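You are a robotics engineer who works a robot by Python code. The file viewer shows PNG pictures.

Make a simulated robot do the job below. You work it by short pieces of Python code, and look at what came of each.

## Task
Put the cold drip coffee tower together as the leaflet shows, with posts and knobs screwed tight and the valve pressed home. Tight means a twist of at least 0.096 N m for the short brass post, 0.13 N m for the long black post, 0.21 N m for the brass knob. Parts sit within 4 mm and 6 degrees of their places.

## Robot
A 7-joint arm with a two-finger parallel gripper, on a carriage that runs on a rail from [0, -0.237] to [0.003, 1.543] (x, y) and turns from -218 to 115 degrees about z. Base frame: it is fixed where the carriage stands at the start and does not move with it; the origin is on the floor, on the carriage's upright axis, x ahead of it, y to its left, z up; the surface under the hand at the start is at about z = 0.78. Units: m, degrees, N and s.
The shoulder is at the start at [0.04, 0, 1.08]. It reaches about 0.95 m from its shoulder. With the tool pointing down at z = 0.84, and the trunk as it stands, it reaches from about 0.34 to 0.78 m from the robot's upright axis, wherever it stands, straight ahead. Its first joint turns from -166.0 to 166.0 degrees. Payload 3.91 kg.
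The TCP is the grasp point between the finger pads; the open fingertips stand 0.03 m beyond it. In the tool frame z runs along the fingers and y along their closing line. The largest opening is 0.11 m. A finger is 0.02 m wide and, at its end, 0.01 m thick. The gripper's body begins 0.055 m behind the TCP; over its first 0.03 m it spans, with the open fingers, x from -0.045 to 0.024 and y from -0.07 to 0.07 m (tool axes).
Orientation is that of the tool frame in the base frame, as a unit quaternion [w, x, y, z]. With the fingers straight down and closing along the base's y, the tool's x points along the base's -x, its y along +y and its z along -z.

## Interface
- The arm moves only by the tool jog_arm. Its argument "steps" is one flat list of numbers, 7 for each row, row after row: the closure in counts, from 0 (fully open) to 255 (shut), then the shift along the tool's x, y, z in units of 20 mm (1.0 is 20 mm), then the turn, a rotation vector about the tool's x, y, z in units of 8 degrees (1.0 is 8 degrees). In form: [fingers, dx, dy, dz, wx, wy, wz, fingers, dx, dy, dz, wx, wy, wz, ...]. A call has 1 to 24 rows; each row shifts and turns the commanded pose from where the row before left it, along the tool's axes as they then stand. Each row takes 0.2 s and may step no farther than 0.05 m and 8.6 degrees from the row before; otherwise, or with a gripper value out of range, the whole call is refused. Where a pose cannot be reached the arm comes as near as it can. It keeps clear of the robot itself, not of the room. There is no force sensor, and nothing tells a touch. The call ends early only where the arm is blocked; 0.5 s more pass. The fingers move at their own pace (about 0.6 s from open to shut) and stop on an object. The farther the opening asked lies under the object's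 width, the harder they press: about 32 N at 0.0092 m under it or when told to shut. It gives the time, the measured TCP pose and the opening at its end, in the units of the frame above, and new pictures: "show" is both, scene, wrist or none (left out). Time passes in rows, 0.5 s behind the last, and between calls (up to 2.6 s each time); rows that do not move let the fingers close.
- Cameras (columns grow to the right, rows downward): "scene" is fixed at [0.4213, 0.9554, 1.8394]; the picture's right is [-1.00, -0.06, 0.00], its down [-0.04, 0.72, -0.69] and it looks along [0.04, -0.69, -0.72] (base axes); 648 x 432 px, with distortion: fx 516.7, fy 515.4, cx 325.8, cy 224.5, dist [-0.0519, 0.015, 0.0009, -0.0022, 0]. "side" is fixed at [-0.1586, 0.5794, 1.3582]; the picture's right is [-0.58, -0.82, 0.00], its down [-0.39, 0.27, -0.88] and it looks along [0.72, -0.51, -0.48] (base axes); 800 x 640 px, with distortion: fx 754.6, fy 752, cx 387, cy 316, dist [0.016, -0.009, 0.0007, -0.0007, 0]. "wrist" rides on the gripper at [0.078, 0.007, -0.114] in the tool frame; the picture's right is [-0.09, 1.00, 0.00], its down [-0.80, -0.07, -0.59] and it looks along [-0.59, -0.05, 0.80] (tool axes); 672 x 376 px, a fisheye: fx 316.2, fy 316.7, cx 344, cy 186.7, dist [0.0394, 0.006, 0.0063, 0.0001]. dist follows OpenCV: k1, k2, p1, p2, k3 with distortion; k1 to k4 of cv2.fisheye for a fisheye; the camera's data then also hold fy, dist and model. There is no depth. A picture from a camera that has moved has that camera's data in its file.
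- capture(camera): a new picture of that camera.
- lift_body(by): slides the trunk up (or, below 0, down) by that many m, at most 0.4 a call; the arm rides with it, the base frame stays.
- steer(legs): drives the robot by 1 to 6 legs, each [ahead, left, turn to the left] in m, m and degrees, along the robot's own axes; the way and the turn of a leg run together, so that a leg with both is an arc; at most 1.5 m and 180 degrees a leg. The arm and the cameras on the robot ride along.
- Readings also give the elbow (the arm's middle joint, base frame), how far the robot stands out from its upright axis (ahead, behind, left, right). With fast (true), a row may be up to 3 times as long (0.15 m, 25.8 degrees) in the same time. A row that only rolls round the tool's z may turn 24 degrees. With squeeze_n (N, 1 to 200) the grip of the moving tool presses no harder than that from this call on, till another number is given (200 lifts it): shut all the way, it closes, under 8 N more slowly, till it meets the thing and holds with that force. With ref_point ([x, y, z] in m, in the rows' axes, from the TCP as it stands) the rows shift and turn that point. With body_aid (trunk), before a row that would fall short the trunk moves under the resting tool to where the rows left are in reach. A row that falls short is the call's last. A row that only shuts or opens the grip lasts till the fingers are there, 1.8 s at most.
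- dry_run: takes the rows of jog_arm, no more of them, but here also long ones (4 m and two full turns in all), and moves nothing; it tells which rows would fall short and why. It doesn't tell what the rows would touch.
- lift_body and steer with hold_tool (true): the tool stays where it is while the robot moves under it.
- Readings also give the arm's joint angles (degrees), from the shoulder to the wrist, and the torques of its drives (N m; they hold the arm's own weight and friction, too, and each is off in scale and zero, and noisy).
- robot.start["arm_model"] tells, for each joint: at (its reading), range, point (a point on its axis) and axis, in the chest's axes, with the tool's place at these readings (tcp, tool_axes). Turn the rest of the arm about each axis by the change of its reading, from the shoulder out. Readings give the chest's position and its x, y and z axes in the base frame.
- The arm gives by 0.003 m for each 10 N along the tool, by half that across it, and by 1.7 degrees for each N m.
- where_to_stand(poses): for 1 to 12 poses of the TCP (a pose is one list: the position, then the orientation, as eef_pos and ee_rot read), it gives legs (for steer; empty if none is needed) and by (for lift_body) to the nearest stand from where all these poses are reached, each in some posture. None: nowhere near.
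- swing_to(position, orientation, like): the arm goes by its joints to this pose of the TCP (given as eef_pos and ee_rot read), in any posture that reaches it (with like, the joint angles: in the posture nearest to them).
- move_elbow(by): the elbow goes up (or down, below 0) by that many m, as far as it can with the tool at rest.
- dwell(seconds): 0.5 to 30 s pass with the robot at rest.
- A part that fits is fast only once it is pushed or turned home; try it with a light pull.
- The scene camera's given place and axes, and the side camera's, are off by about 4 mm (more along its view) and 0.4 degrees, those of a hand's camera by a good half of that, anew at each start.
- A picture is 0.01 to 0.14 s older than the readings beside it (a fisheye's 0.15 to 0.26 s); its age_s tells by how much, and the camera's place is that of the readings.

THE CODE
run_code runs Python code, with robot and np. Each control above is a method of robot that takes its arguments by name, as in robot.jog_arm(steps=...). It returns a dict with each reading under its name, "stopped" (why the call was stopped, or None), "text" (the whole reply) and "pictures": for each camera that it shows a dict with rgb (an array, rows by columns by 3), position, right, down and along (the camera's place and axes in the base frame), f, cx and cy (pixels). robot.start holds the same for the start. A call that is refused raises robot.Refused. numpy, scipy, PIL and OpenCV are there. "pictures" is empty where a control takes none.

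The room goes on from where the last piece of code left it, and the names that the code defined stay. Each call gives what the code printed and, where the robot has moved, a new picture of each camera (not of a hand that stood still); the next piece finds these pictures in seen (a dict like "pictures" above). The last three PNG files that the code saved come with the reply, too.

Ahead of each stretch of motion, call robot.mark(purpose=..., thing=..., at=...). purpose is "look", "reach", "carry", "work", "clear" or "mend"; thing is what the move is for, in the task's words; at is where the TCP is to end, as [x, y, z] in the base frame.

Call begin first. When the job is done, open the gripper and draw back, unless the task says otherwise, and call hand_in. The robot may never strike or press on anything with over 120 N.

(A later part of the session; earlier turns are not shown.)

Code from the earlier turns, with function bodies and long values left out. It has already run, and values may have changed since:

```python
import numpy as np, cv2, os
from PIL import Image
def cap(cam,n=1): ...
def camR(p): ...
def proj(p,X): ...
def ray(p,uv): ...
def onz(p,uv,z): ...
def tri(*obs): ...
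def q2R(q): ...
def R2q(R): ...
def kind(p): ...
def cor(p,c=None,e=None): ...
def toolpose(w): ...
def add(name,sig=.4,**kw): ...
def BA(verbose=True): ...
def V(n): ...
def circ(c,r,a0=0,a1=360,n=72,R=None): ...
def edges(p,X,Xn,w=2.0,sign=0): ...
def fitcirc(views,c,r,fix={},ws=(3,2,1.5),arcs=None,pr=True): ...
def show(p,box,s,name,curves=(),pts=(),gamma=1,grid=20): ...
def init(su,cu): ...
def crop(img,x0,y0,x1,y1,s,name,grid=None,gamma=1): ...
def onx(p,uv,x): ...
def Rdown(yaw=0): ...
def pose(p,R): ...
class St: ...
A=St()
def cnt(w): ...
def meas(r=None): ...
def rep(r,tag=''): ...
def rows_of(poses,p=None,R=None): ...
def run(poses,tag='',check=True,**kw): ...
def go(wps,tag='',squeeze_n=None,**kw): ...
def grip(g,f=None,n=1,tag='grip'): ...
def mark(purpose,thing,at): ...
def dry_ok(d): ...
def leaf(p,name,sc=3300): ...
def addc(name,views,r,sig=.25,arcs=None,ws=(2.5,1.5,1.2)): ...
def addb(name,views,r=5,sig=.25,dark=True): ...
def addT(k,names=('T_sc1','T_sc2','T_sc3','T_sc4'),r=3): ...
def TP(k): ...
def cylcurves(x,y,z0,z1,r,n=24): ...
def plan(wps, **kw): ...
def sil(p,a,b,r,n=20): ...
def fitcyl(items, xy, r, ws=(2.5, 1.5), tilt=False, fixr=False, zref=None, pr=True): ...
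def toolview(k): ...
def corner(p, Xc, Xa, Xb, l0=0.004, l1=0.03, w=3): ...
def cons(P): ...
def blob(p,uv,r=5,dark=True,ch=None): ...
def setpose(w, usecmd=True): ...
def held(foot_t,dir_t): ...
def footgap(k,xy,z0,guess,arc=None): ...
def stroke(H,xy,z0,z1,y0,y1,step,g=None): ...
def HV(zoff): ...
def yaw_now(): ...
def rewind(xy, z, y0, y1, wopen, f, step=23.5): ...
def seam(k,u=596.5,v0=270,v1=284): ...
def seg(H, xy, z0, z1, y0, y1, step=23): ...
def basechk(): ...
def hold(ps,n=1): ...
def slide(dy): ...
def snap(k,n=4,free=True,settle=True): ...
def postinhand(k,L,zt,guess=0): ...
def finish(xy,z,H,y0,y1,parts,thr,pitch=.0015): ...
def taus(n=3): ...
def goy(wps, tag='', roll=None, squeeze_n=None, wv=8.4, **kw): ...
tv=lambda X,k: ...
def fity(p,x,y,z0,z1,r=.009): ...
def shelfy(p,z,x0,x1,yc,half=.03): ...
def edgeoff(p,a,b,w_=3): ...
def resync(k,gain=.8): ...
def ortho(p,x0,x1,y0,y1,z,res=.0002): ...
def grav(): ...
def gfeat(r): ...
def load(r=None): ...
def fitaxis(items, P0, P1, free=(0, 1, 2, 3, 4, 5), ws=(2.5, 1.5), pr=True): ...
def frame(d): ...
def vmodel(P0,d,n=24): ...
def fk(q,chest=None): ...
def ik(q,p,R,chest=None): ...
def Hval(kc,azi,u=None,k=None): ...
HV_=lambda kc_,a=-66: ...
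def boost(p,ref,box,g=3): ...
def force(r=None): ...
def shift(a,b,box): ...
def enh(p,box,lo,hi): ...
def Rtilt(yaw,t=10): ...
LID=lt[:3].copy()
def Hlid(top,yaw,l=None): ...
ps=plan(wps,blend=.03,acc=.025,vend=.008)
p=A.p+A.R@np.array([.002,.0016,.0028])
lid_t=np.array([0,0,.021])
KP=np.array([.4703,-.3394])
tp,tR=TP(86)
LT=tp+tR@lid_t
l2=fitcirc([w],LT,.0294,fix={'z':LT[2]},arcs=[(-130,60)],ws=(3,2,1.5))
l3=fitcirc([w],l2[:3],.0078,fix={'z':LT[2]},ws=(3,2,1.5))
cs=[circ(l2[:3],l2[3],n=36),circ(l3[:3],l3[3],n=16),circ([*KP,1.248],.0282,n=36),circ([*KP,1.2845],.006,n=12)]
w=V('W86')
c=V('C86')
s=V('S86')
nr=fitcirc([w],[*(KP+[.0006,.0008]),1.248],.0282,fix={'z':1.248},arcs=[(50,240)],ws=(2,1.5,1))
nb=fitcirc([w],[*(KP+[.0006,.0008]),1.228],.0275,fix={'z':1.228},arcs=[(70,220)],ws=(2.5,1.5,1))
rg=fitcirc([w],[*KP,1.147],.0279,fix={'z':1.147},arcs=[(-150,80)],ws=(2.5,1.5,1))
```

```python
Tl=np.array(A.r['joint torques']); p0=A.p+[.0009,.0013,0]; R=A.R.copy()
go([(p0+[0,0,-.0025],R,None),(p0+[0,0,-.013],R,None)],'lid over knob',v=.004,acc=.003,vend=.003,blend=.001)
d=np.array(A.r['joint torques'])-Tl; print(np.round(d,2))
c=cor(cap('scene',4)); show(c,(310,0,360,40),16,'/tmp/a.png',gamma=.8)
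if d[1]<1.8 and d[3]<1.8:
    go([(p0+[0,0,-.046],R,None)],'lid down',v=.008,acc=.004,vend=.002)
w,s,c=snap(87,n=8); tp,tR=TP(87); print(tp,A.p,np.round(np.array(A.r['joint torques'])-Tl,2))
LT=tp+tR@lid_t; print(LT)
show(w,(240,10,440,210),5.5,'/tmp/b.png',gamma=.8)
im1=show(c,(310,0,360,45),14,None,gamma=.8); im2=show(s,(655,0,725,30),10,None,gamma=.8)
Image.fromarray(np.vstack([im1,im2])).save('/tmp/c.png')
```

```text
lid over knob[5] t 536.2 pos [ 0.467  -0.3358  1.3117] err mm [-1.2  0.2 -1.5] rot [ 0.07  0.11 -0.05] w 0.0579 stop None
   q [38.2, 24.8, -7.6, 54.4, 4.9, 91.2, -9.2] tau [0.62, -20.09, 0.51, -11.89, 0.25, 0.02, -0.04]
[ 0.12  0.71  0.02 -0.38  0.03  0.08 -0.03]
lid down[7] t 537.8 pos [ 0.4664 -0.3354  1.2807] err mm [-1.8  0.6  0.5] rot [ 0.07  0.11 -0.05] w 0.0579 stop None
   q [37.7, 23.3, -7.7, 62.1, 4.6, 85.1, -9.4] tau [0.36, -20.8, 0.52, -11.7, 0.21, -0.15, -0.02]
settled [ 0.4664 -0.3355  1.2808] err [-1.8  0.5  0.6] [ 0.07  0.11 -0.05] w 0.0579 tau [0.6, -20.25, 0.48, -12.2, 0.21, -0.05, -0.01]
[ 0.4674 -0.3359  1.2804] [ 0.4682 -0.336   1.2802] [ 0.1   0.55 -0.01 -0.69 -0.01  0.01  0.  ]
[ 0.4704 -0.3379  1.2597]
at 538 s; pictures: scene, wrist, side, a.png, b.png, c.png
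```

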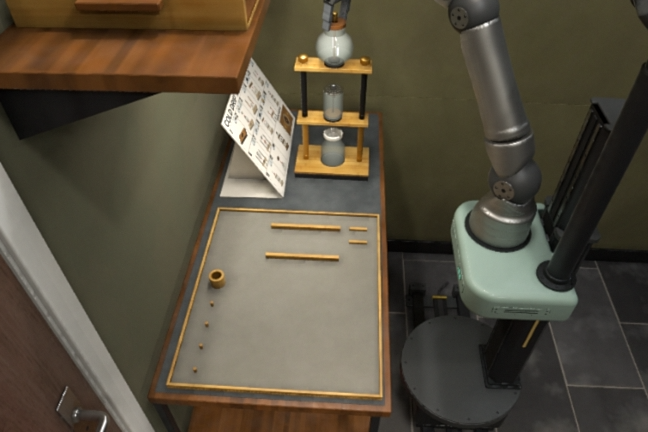

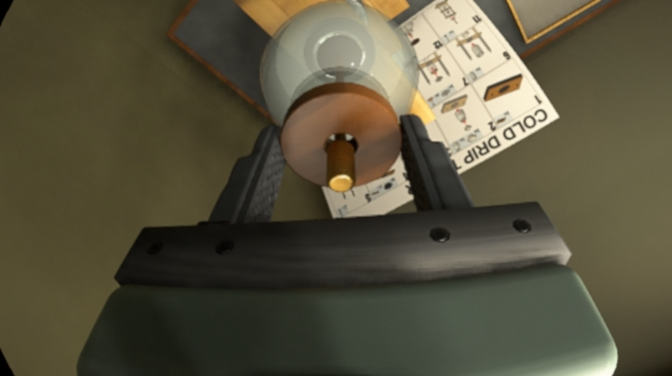

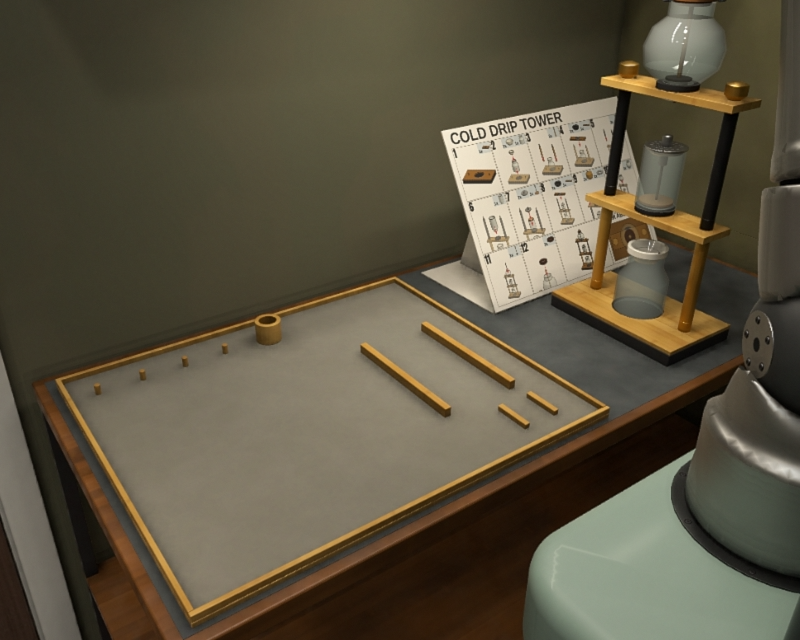

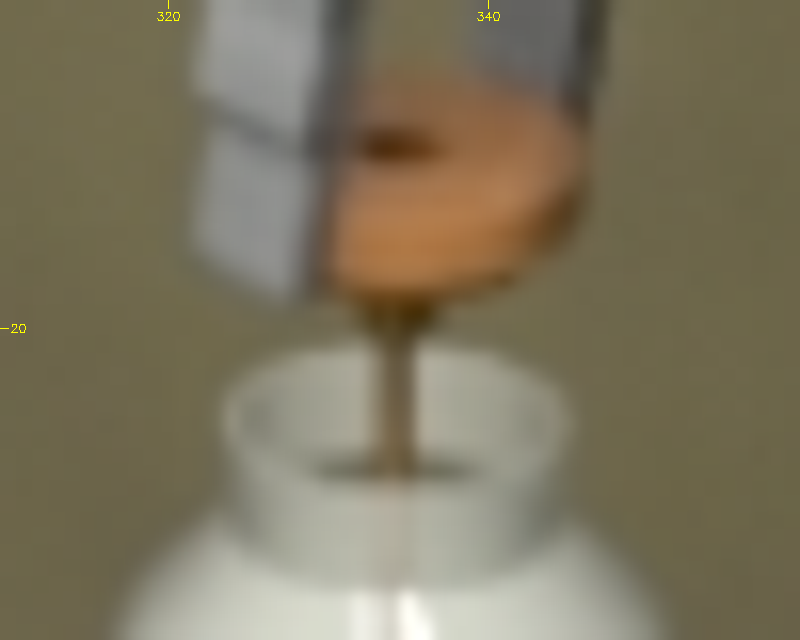

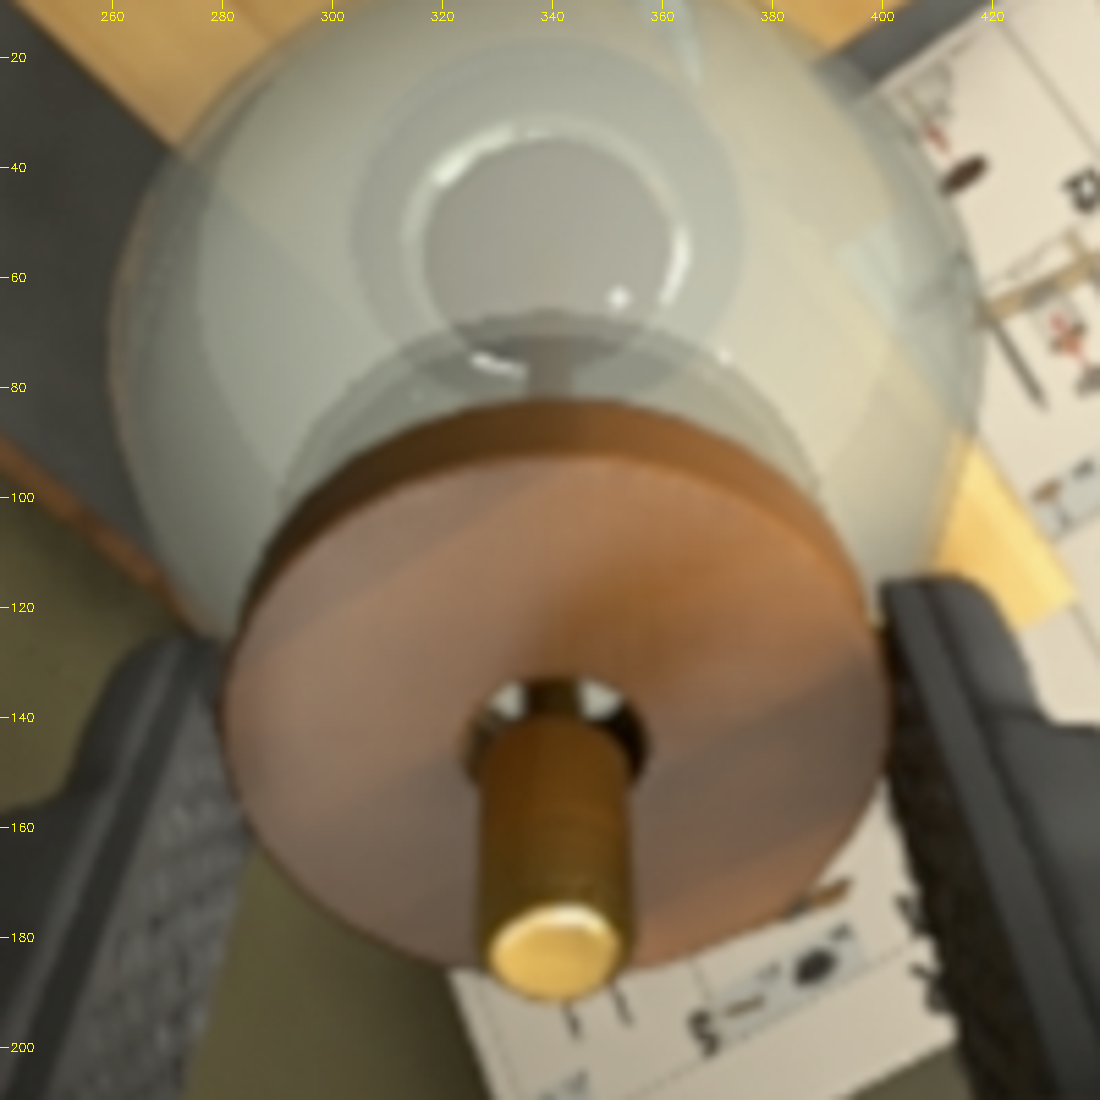

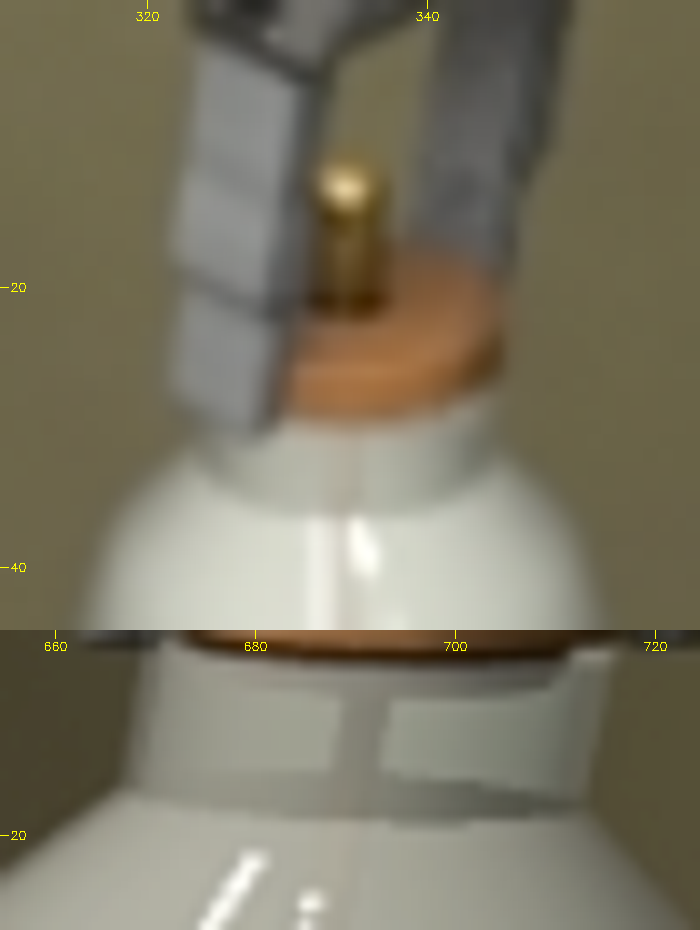

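```python
Tl=np.array(A.r['joint torques'])
go([(A.p+[0,0,-.004],R,None)],'seat lid',v=.003,acc=.002,vend=.002)
print(np.round(np.array(A.r['joint torques'])-Tl,2))
w,s,c=snap(88,n=8,settle=False); tp,tR=TP(88); print(tp+tR@lid_t)
im1=show(c,(310,0,360,45),14,None,gamma=.8); im2=show(s,(655,0,725,30),10,None,gamma=.8)
Image.fromarray(np.vstack([im1,im2])).save('/tmp/c.png')
```

```text
seat lid[3] t 539.0 pos [ 0.4661 -0.3361  1.2777] err mm [-2.1 -0.1  1.5] rot [ 0.03  0.   -0.05] w 0.0579 stop None
   q [37.7, 23.0, -7.7, 62.8, 4.7, 84.5, -9.5] tau [0.01, -16.7, 0.5, -9.51, 0.16, -0.1, 0.02]
[-0.59  3.55  0.02  2.69 -0.05 -0.05  0.03]
[ 0.4697 -0.3378  1.2561]
at 539 s; pictures: scene, wrist, side, c.png
```

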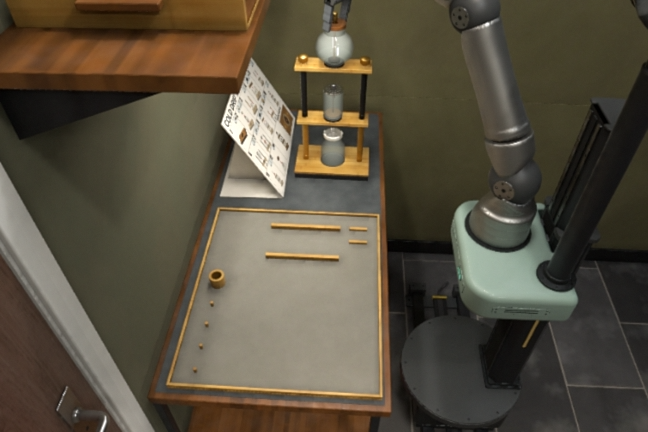

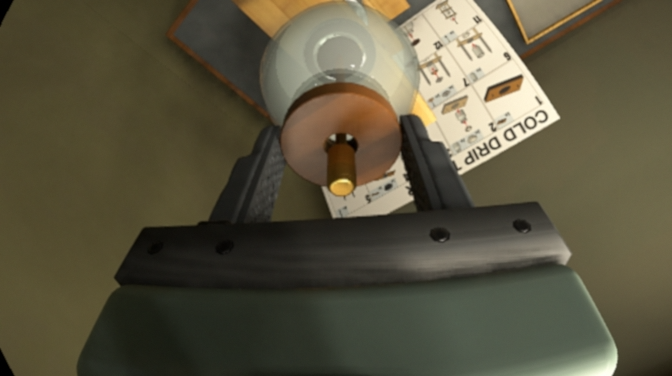

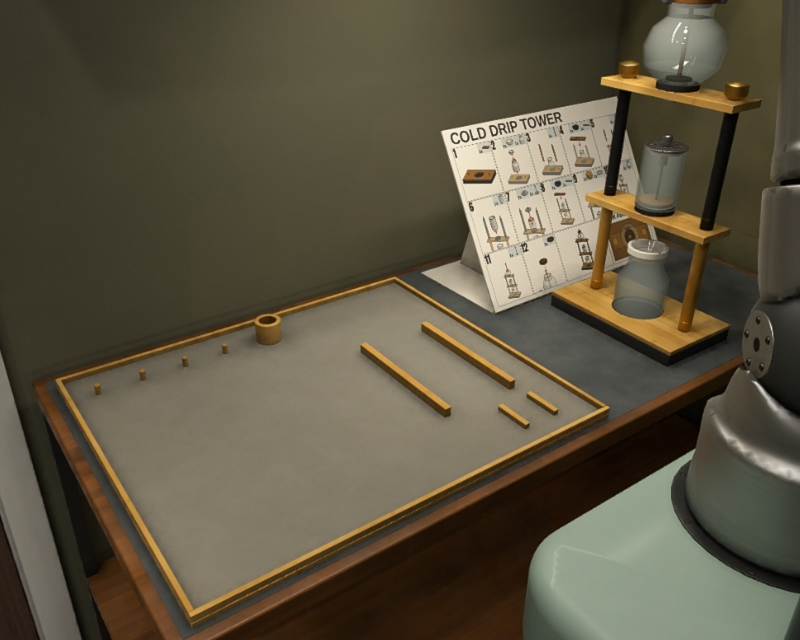

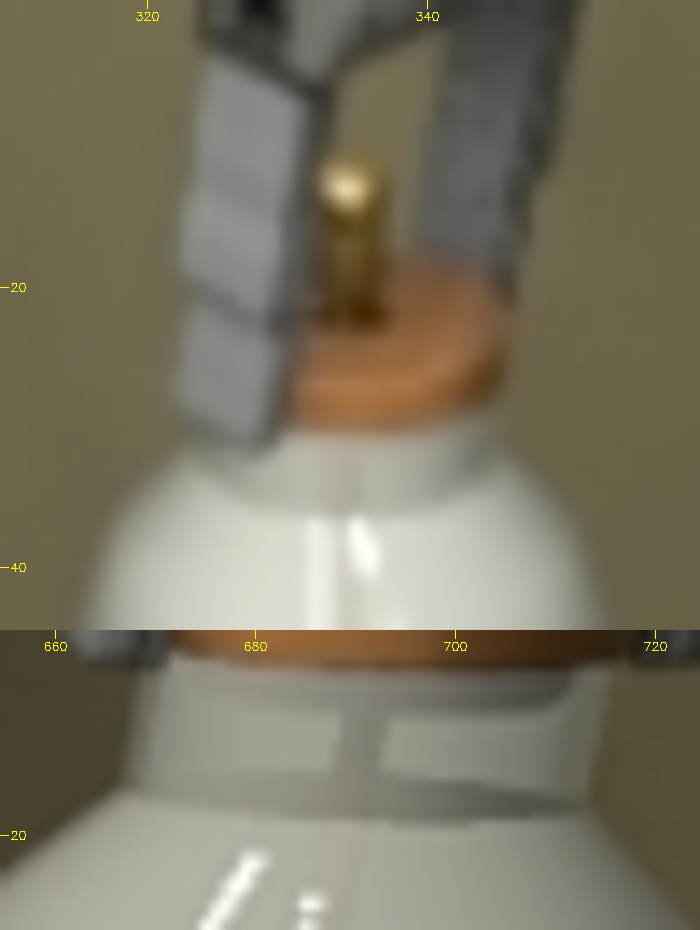

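```python
p=A.p.copy(); pe=np.array([.35,-.21,1.30])
mark('clear','wooden lid',pe)
grip(cnt(.095),200)
go([(p+[-.008,.006,.035],R,None),(pe,R,0)],'draw back',blend=.02,vend=.012)
w,s,c=snap(89,n=12,settle=False)
show(s,(535,0,785,375),3.2,'/tmp/a.png',gamma=.75)
show(c,(280,0,390,190),6,'/tmp/b.png',gamma=.85)
Image.fromarray(w['rgb']).resize((1344,752),Image.BICUBIC).save('/tmp/c.png'); basechk()
```

```text
grip[1] t 539.6 pos [ 0.4653 -0.3353  1.275 ] err mm [-2.9  0.7 -1.2] rot [ 0.03  0.   -0.05] w 0.0951 stop None
   q [37.7, 22.9, -7.7, 63.3, 4.6, 84.1, -9.5] tau [0.36, -20.48, 0.43, -11.44, 0.21, -0.1, 0.0]
draw back[8] t 541.7 pos [ 0.3472 -0.2093  1.2989] err mm [-2.8  0.7 -1.1] rot [ 0.03  0.   -0.05] w 0.1102 stop None
   q [33.2, -4.8, -6.6, 94.4, 0.2, 80.3, -4.7] tau [0.67, -9.81, 0.98, -11.71, 0.27, 0.02, -0.06]
   base corners [ 0.64 -0.47] [ 0.07 -0.42]
at 542 s; pictures: scene, wrist, side, a.png, b.png, c.png
```

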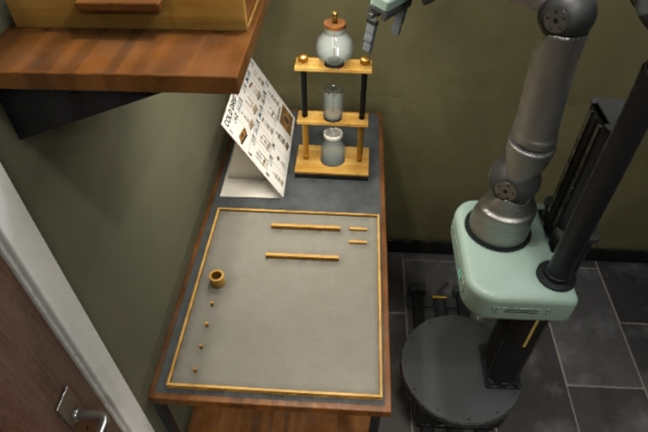

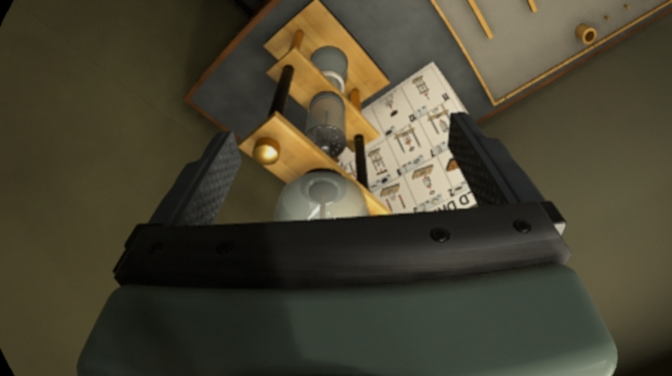

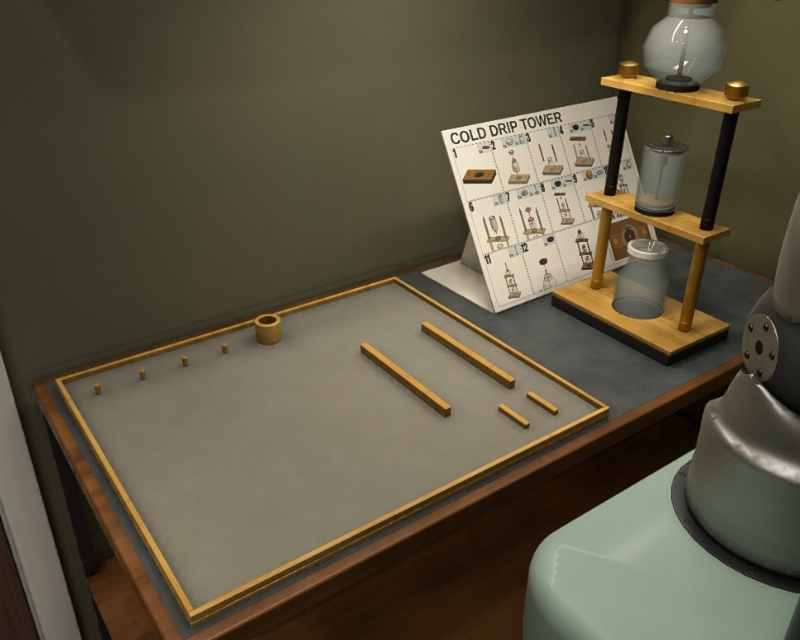

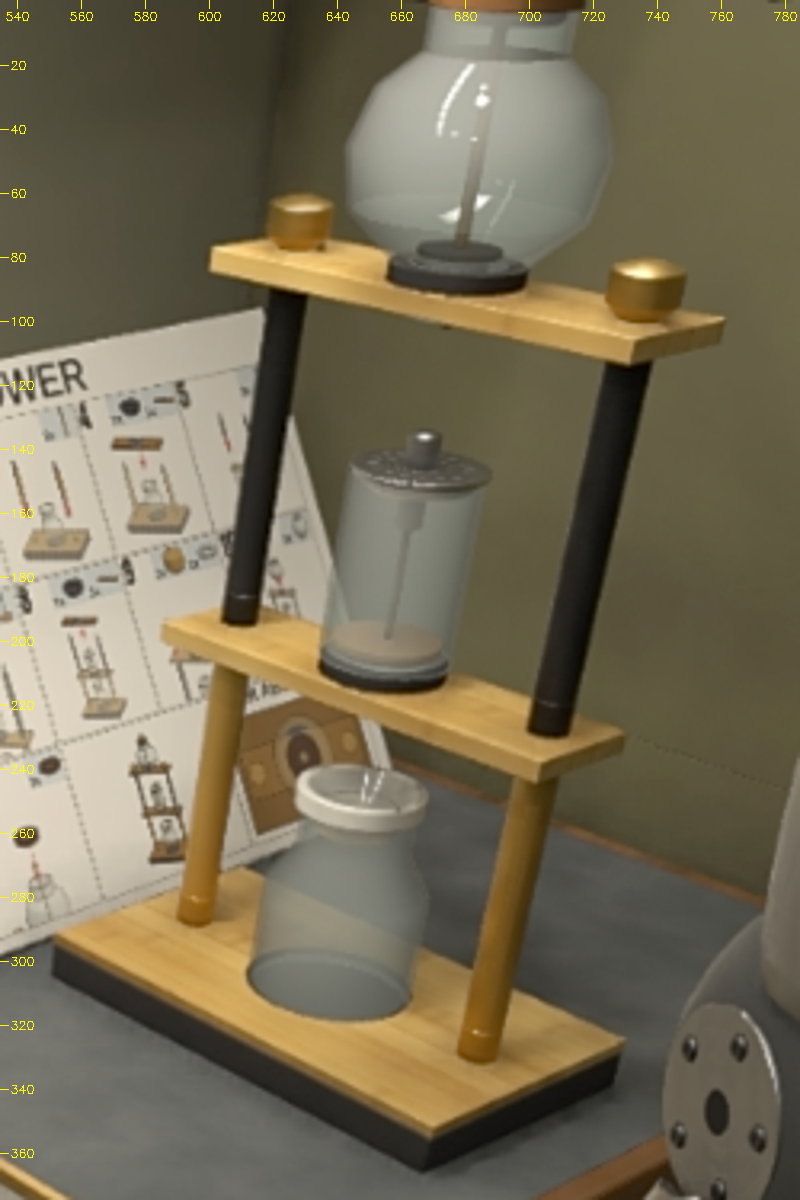

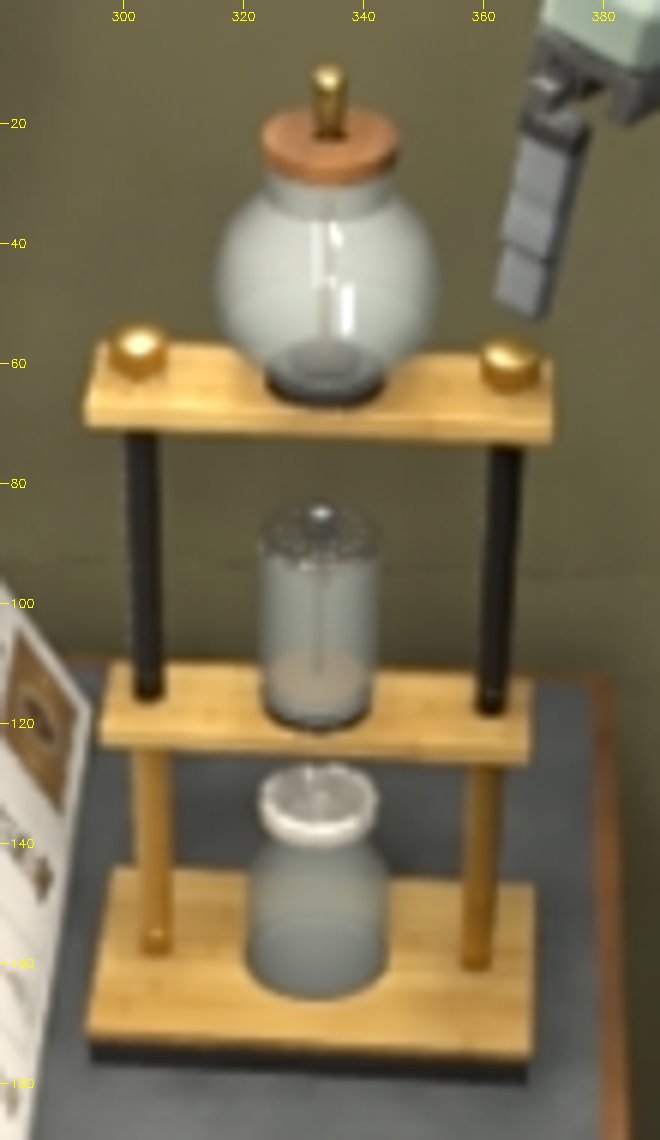

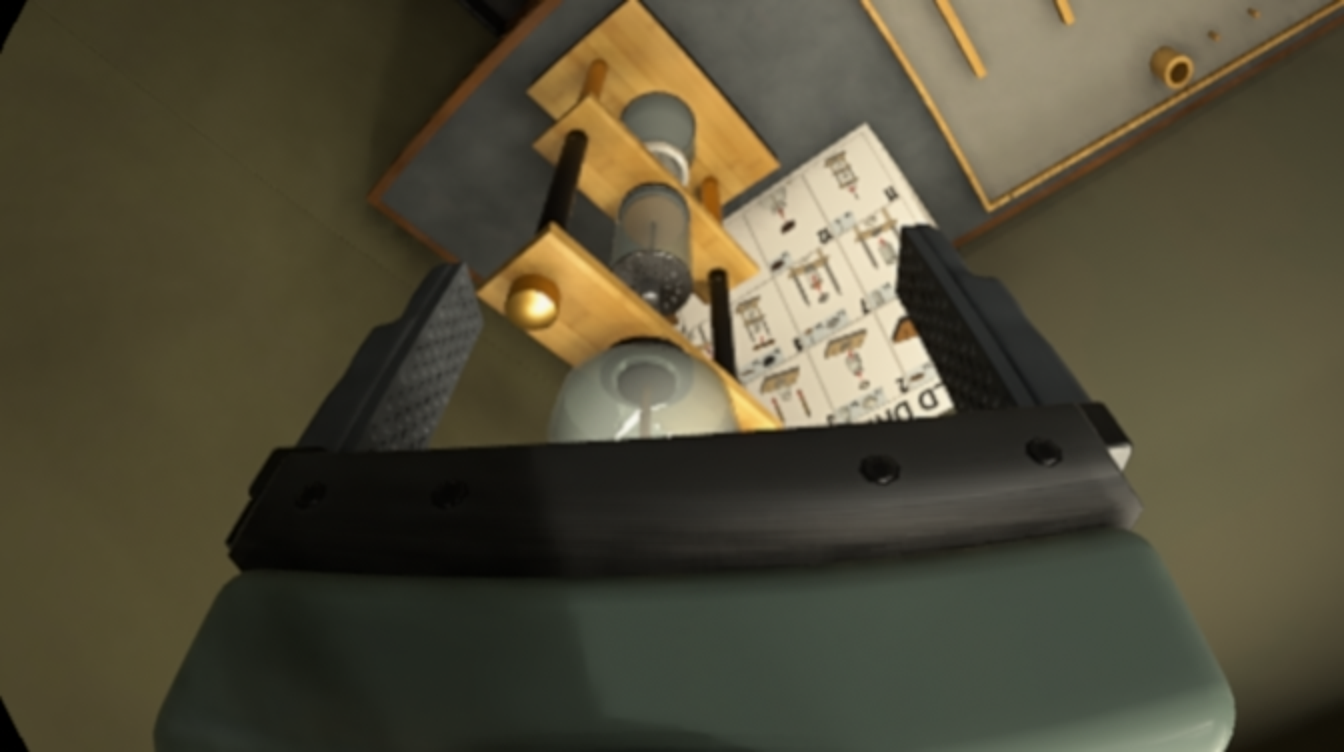

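```python
s=V('S89'); c=V('C89'); ax=np.array([.4706,-.3402])
for nm,z0,z1,r in (('carafe',.815,.85,.0335),('funnel',.897,.903,.0275),('cylinder',.99,1.05,.0275),('plate knob',1.064,1.072,.0062),('ring 2',1.141,1.146,.0279),('valve stem',1.17,1.22,.0025),('globe neck',1.232,1.243,.0275),('lid',1.249,1.255,.0294)):
    out=[]
    for v in (s,c):
        try:
            a,b=fity(v,*ax,z0,z1,r); d=np.linalg.norm(np.array([*ax,z0])-v['position']); out.append(round((a[0]+b[0])/2*d/v['f']*1e3,1))
        except Exception as e: out.append(None)
    print(nm,'sideways offset mm (side, scene)',out)
print('valve flange vs pressed, px',shift(V('S81'),s,(663,70,696,80)))
print('plate vs placed',shift(V('S46'),s,(645,132,690,156)))
for nm,box in (('sleeve',(250,308,287,348)),('slats',(415,318,560,432)),('leaflet',(440,120,540,310)),('tray corner',(50,365,110,400))): print(nm,shift(V('S70'),s,box),shift(V('S0'),s,box) if nm!='slats' else '')
im=np.hstack([V('S0')['rgb'],s['rgb']]); Image.fromarray(im).save('/tmp/a.png')
Image.fromarray(np.hstack([show(s,(608,52,648,90),14,None,gamma=.7),show(s,(716,72,756,110),14,None,gamma=.7)])).save('/tmp/b.png')
```

```text
carafe sideways offset mm (side, scene) [np.float64(-0.4), np.float64(0.7)]
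funnel sideways offset mm (side, scene) [np.float64(-2.0), np.float64(0.1)]
cylinder sideways offset mm (side, scene) [np.float64(-1.5), np.float64(0.5)]
plate knob sideways offset mm (side, scene) [np.float64(-1.1), np.float64(-0.1)]
ring 2 sideways offset mm (side, scene) [np.float64(-0.6), np.float64(1.4)]
valve stem sideways offset mm (side, scene) [np.float64(-1.1), np.float64(2.6)]
globe neck sideways offset mm (side, scene) [np.float64(-1.1), np.float64(-1.4)]
numpy/_core/_methods.py:136: RuntimeWarning: invalid value encountered in divide
  ret = um.true_divide(
lid sideways offset mm (side, scene) [np.float64(nan), np.float64(0.8)]
valve flange vs pressed, px [-0.33  0.09]
plate vs placed [0.23 0.05]
sleeve [0.01 0.  ] [0.28 0.1 ]
slats [-0.01 -0.  ] 
leaflet [-0. -0.] [0.01 0.  ]
tray corner [0. 0.] [ 0.19 -0.08]
at 542 s; pictures: a.png, b.png
```

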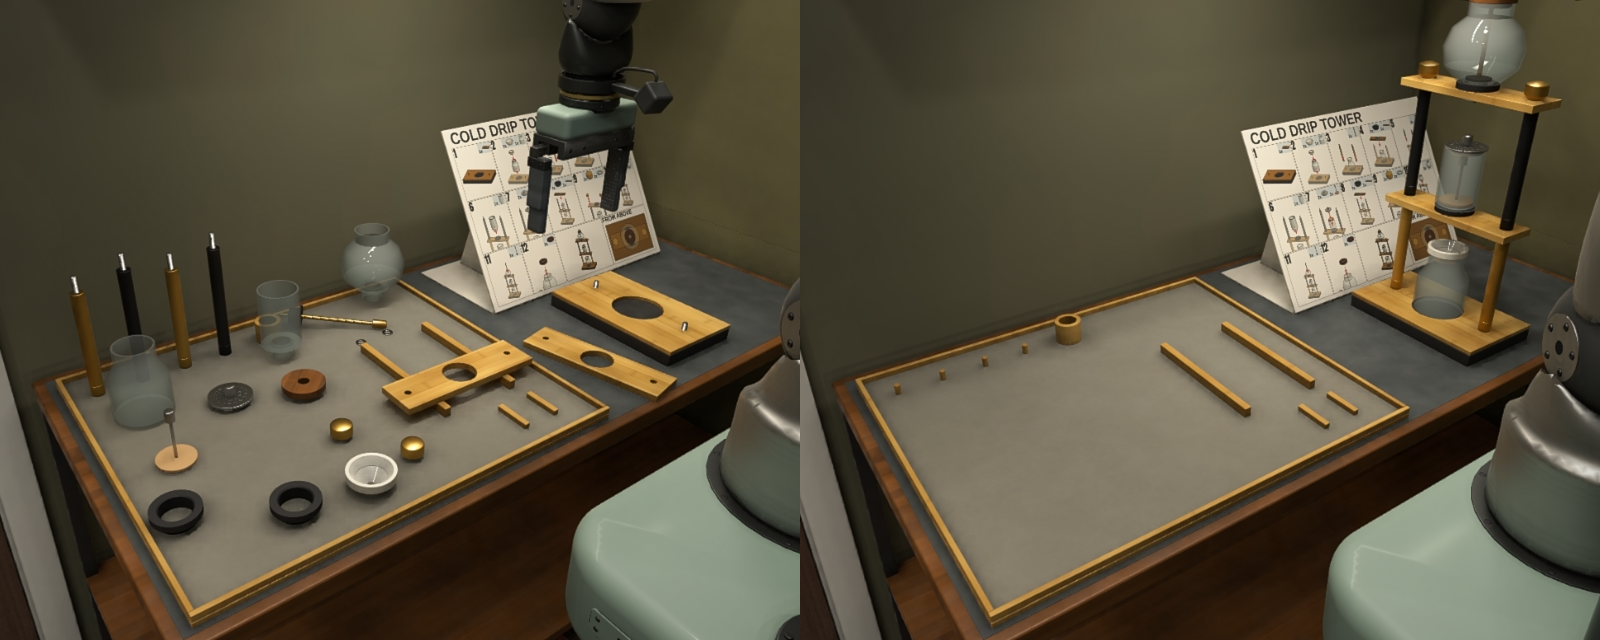

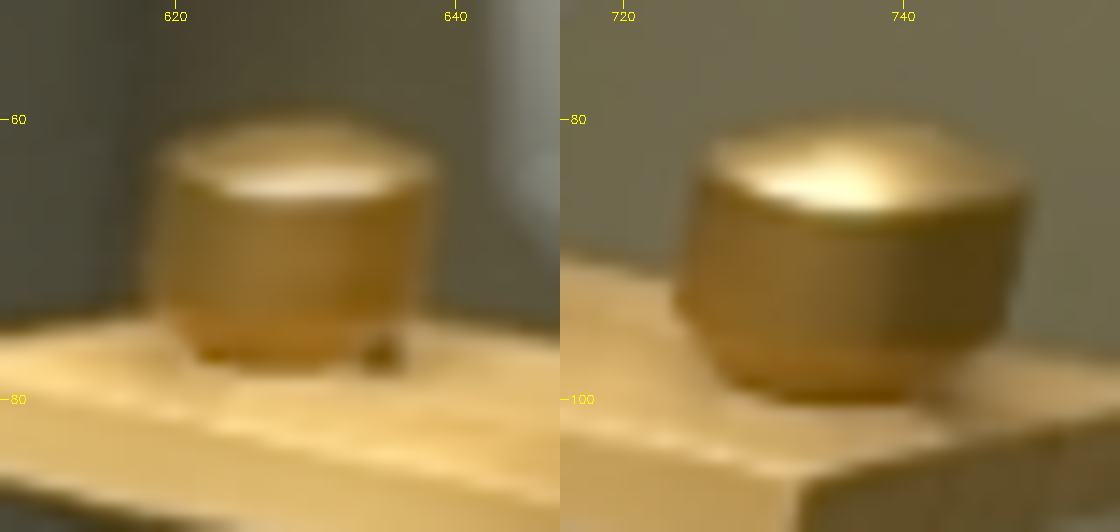

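Request:
hand_in()

```text
Handed in.
```

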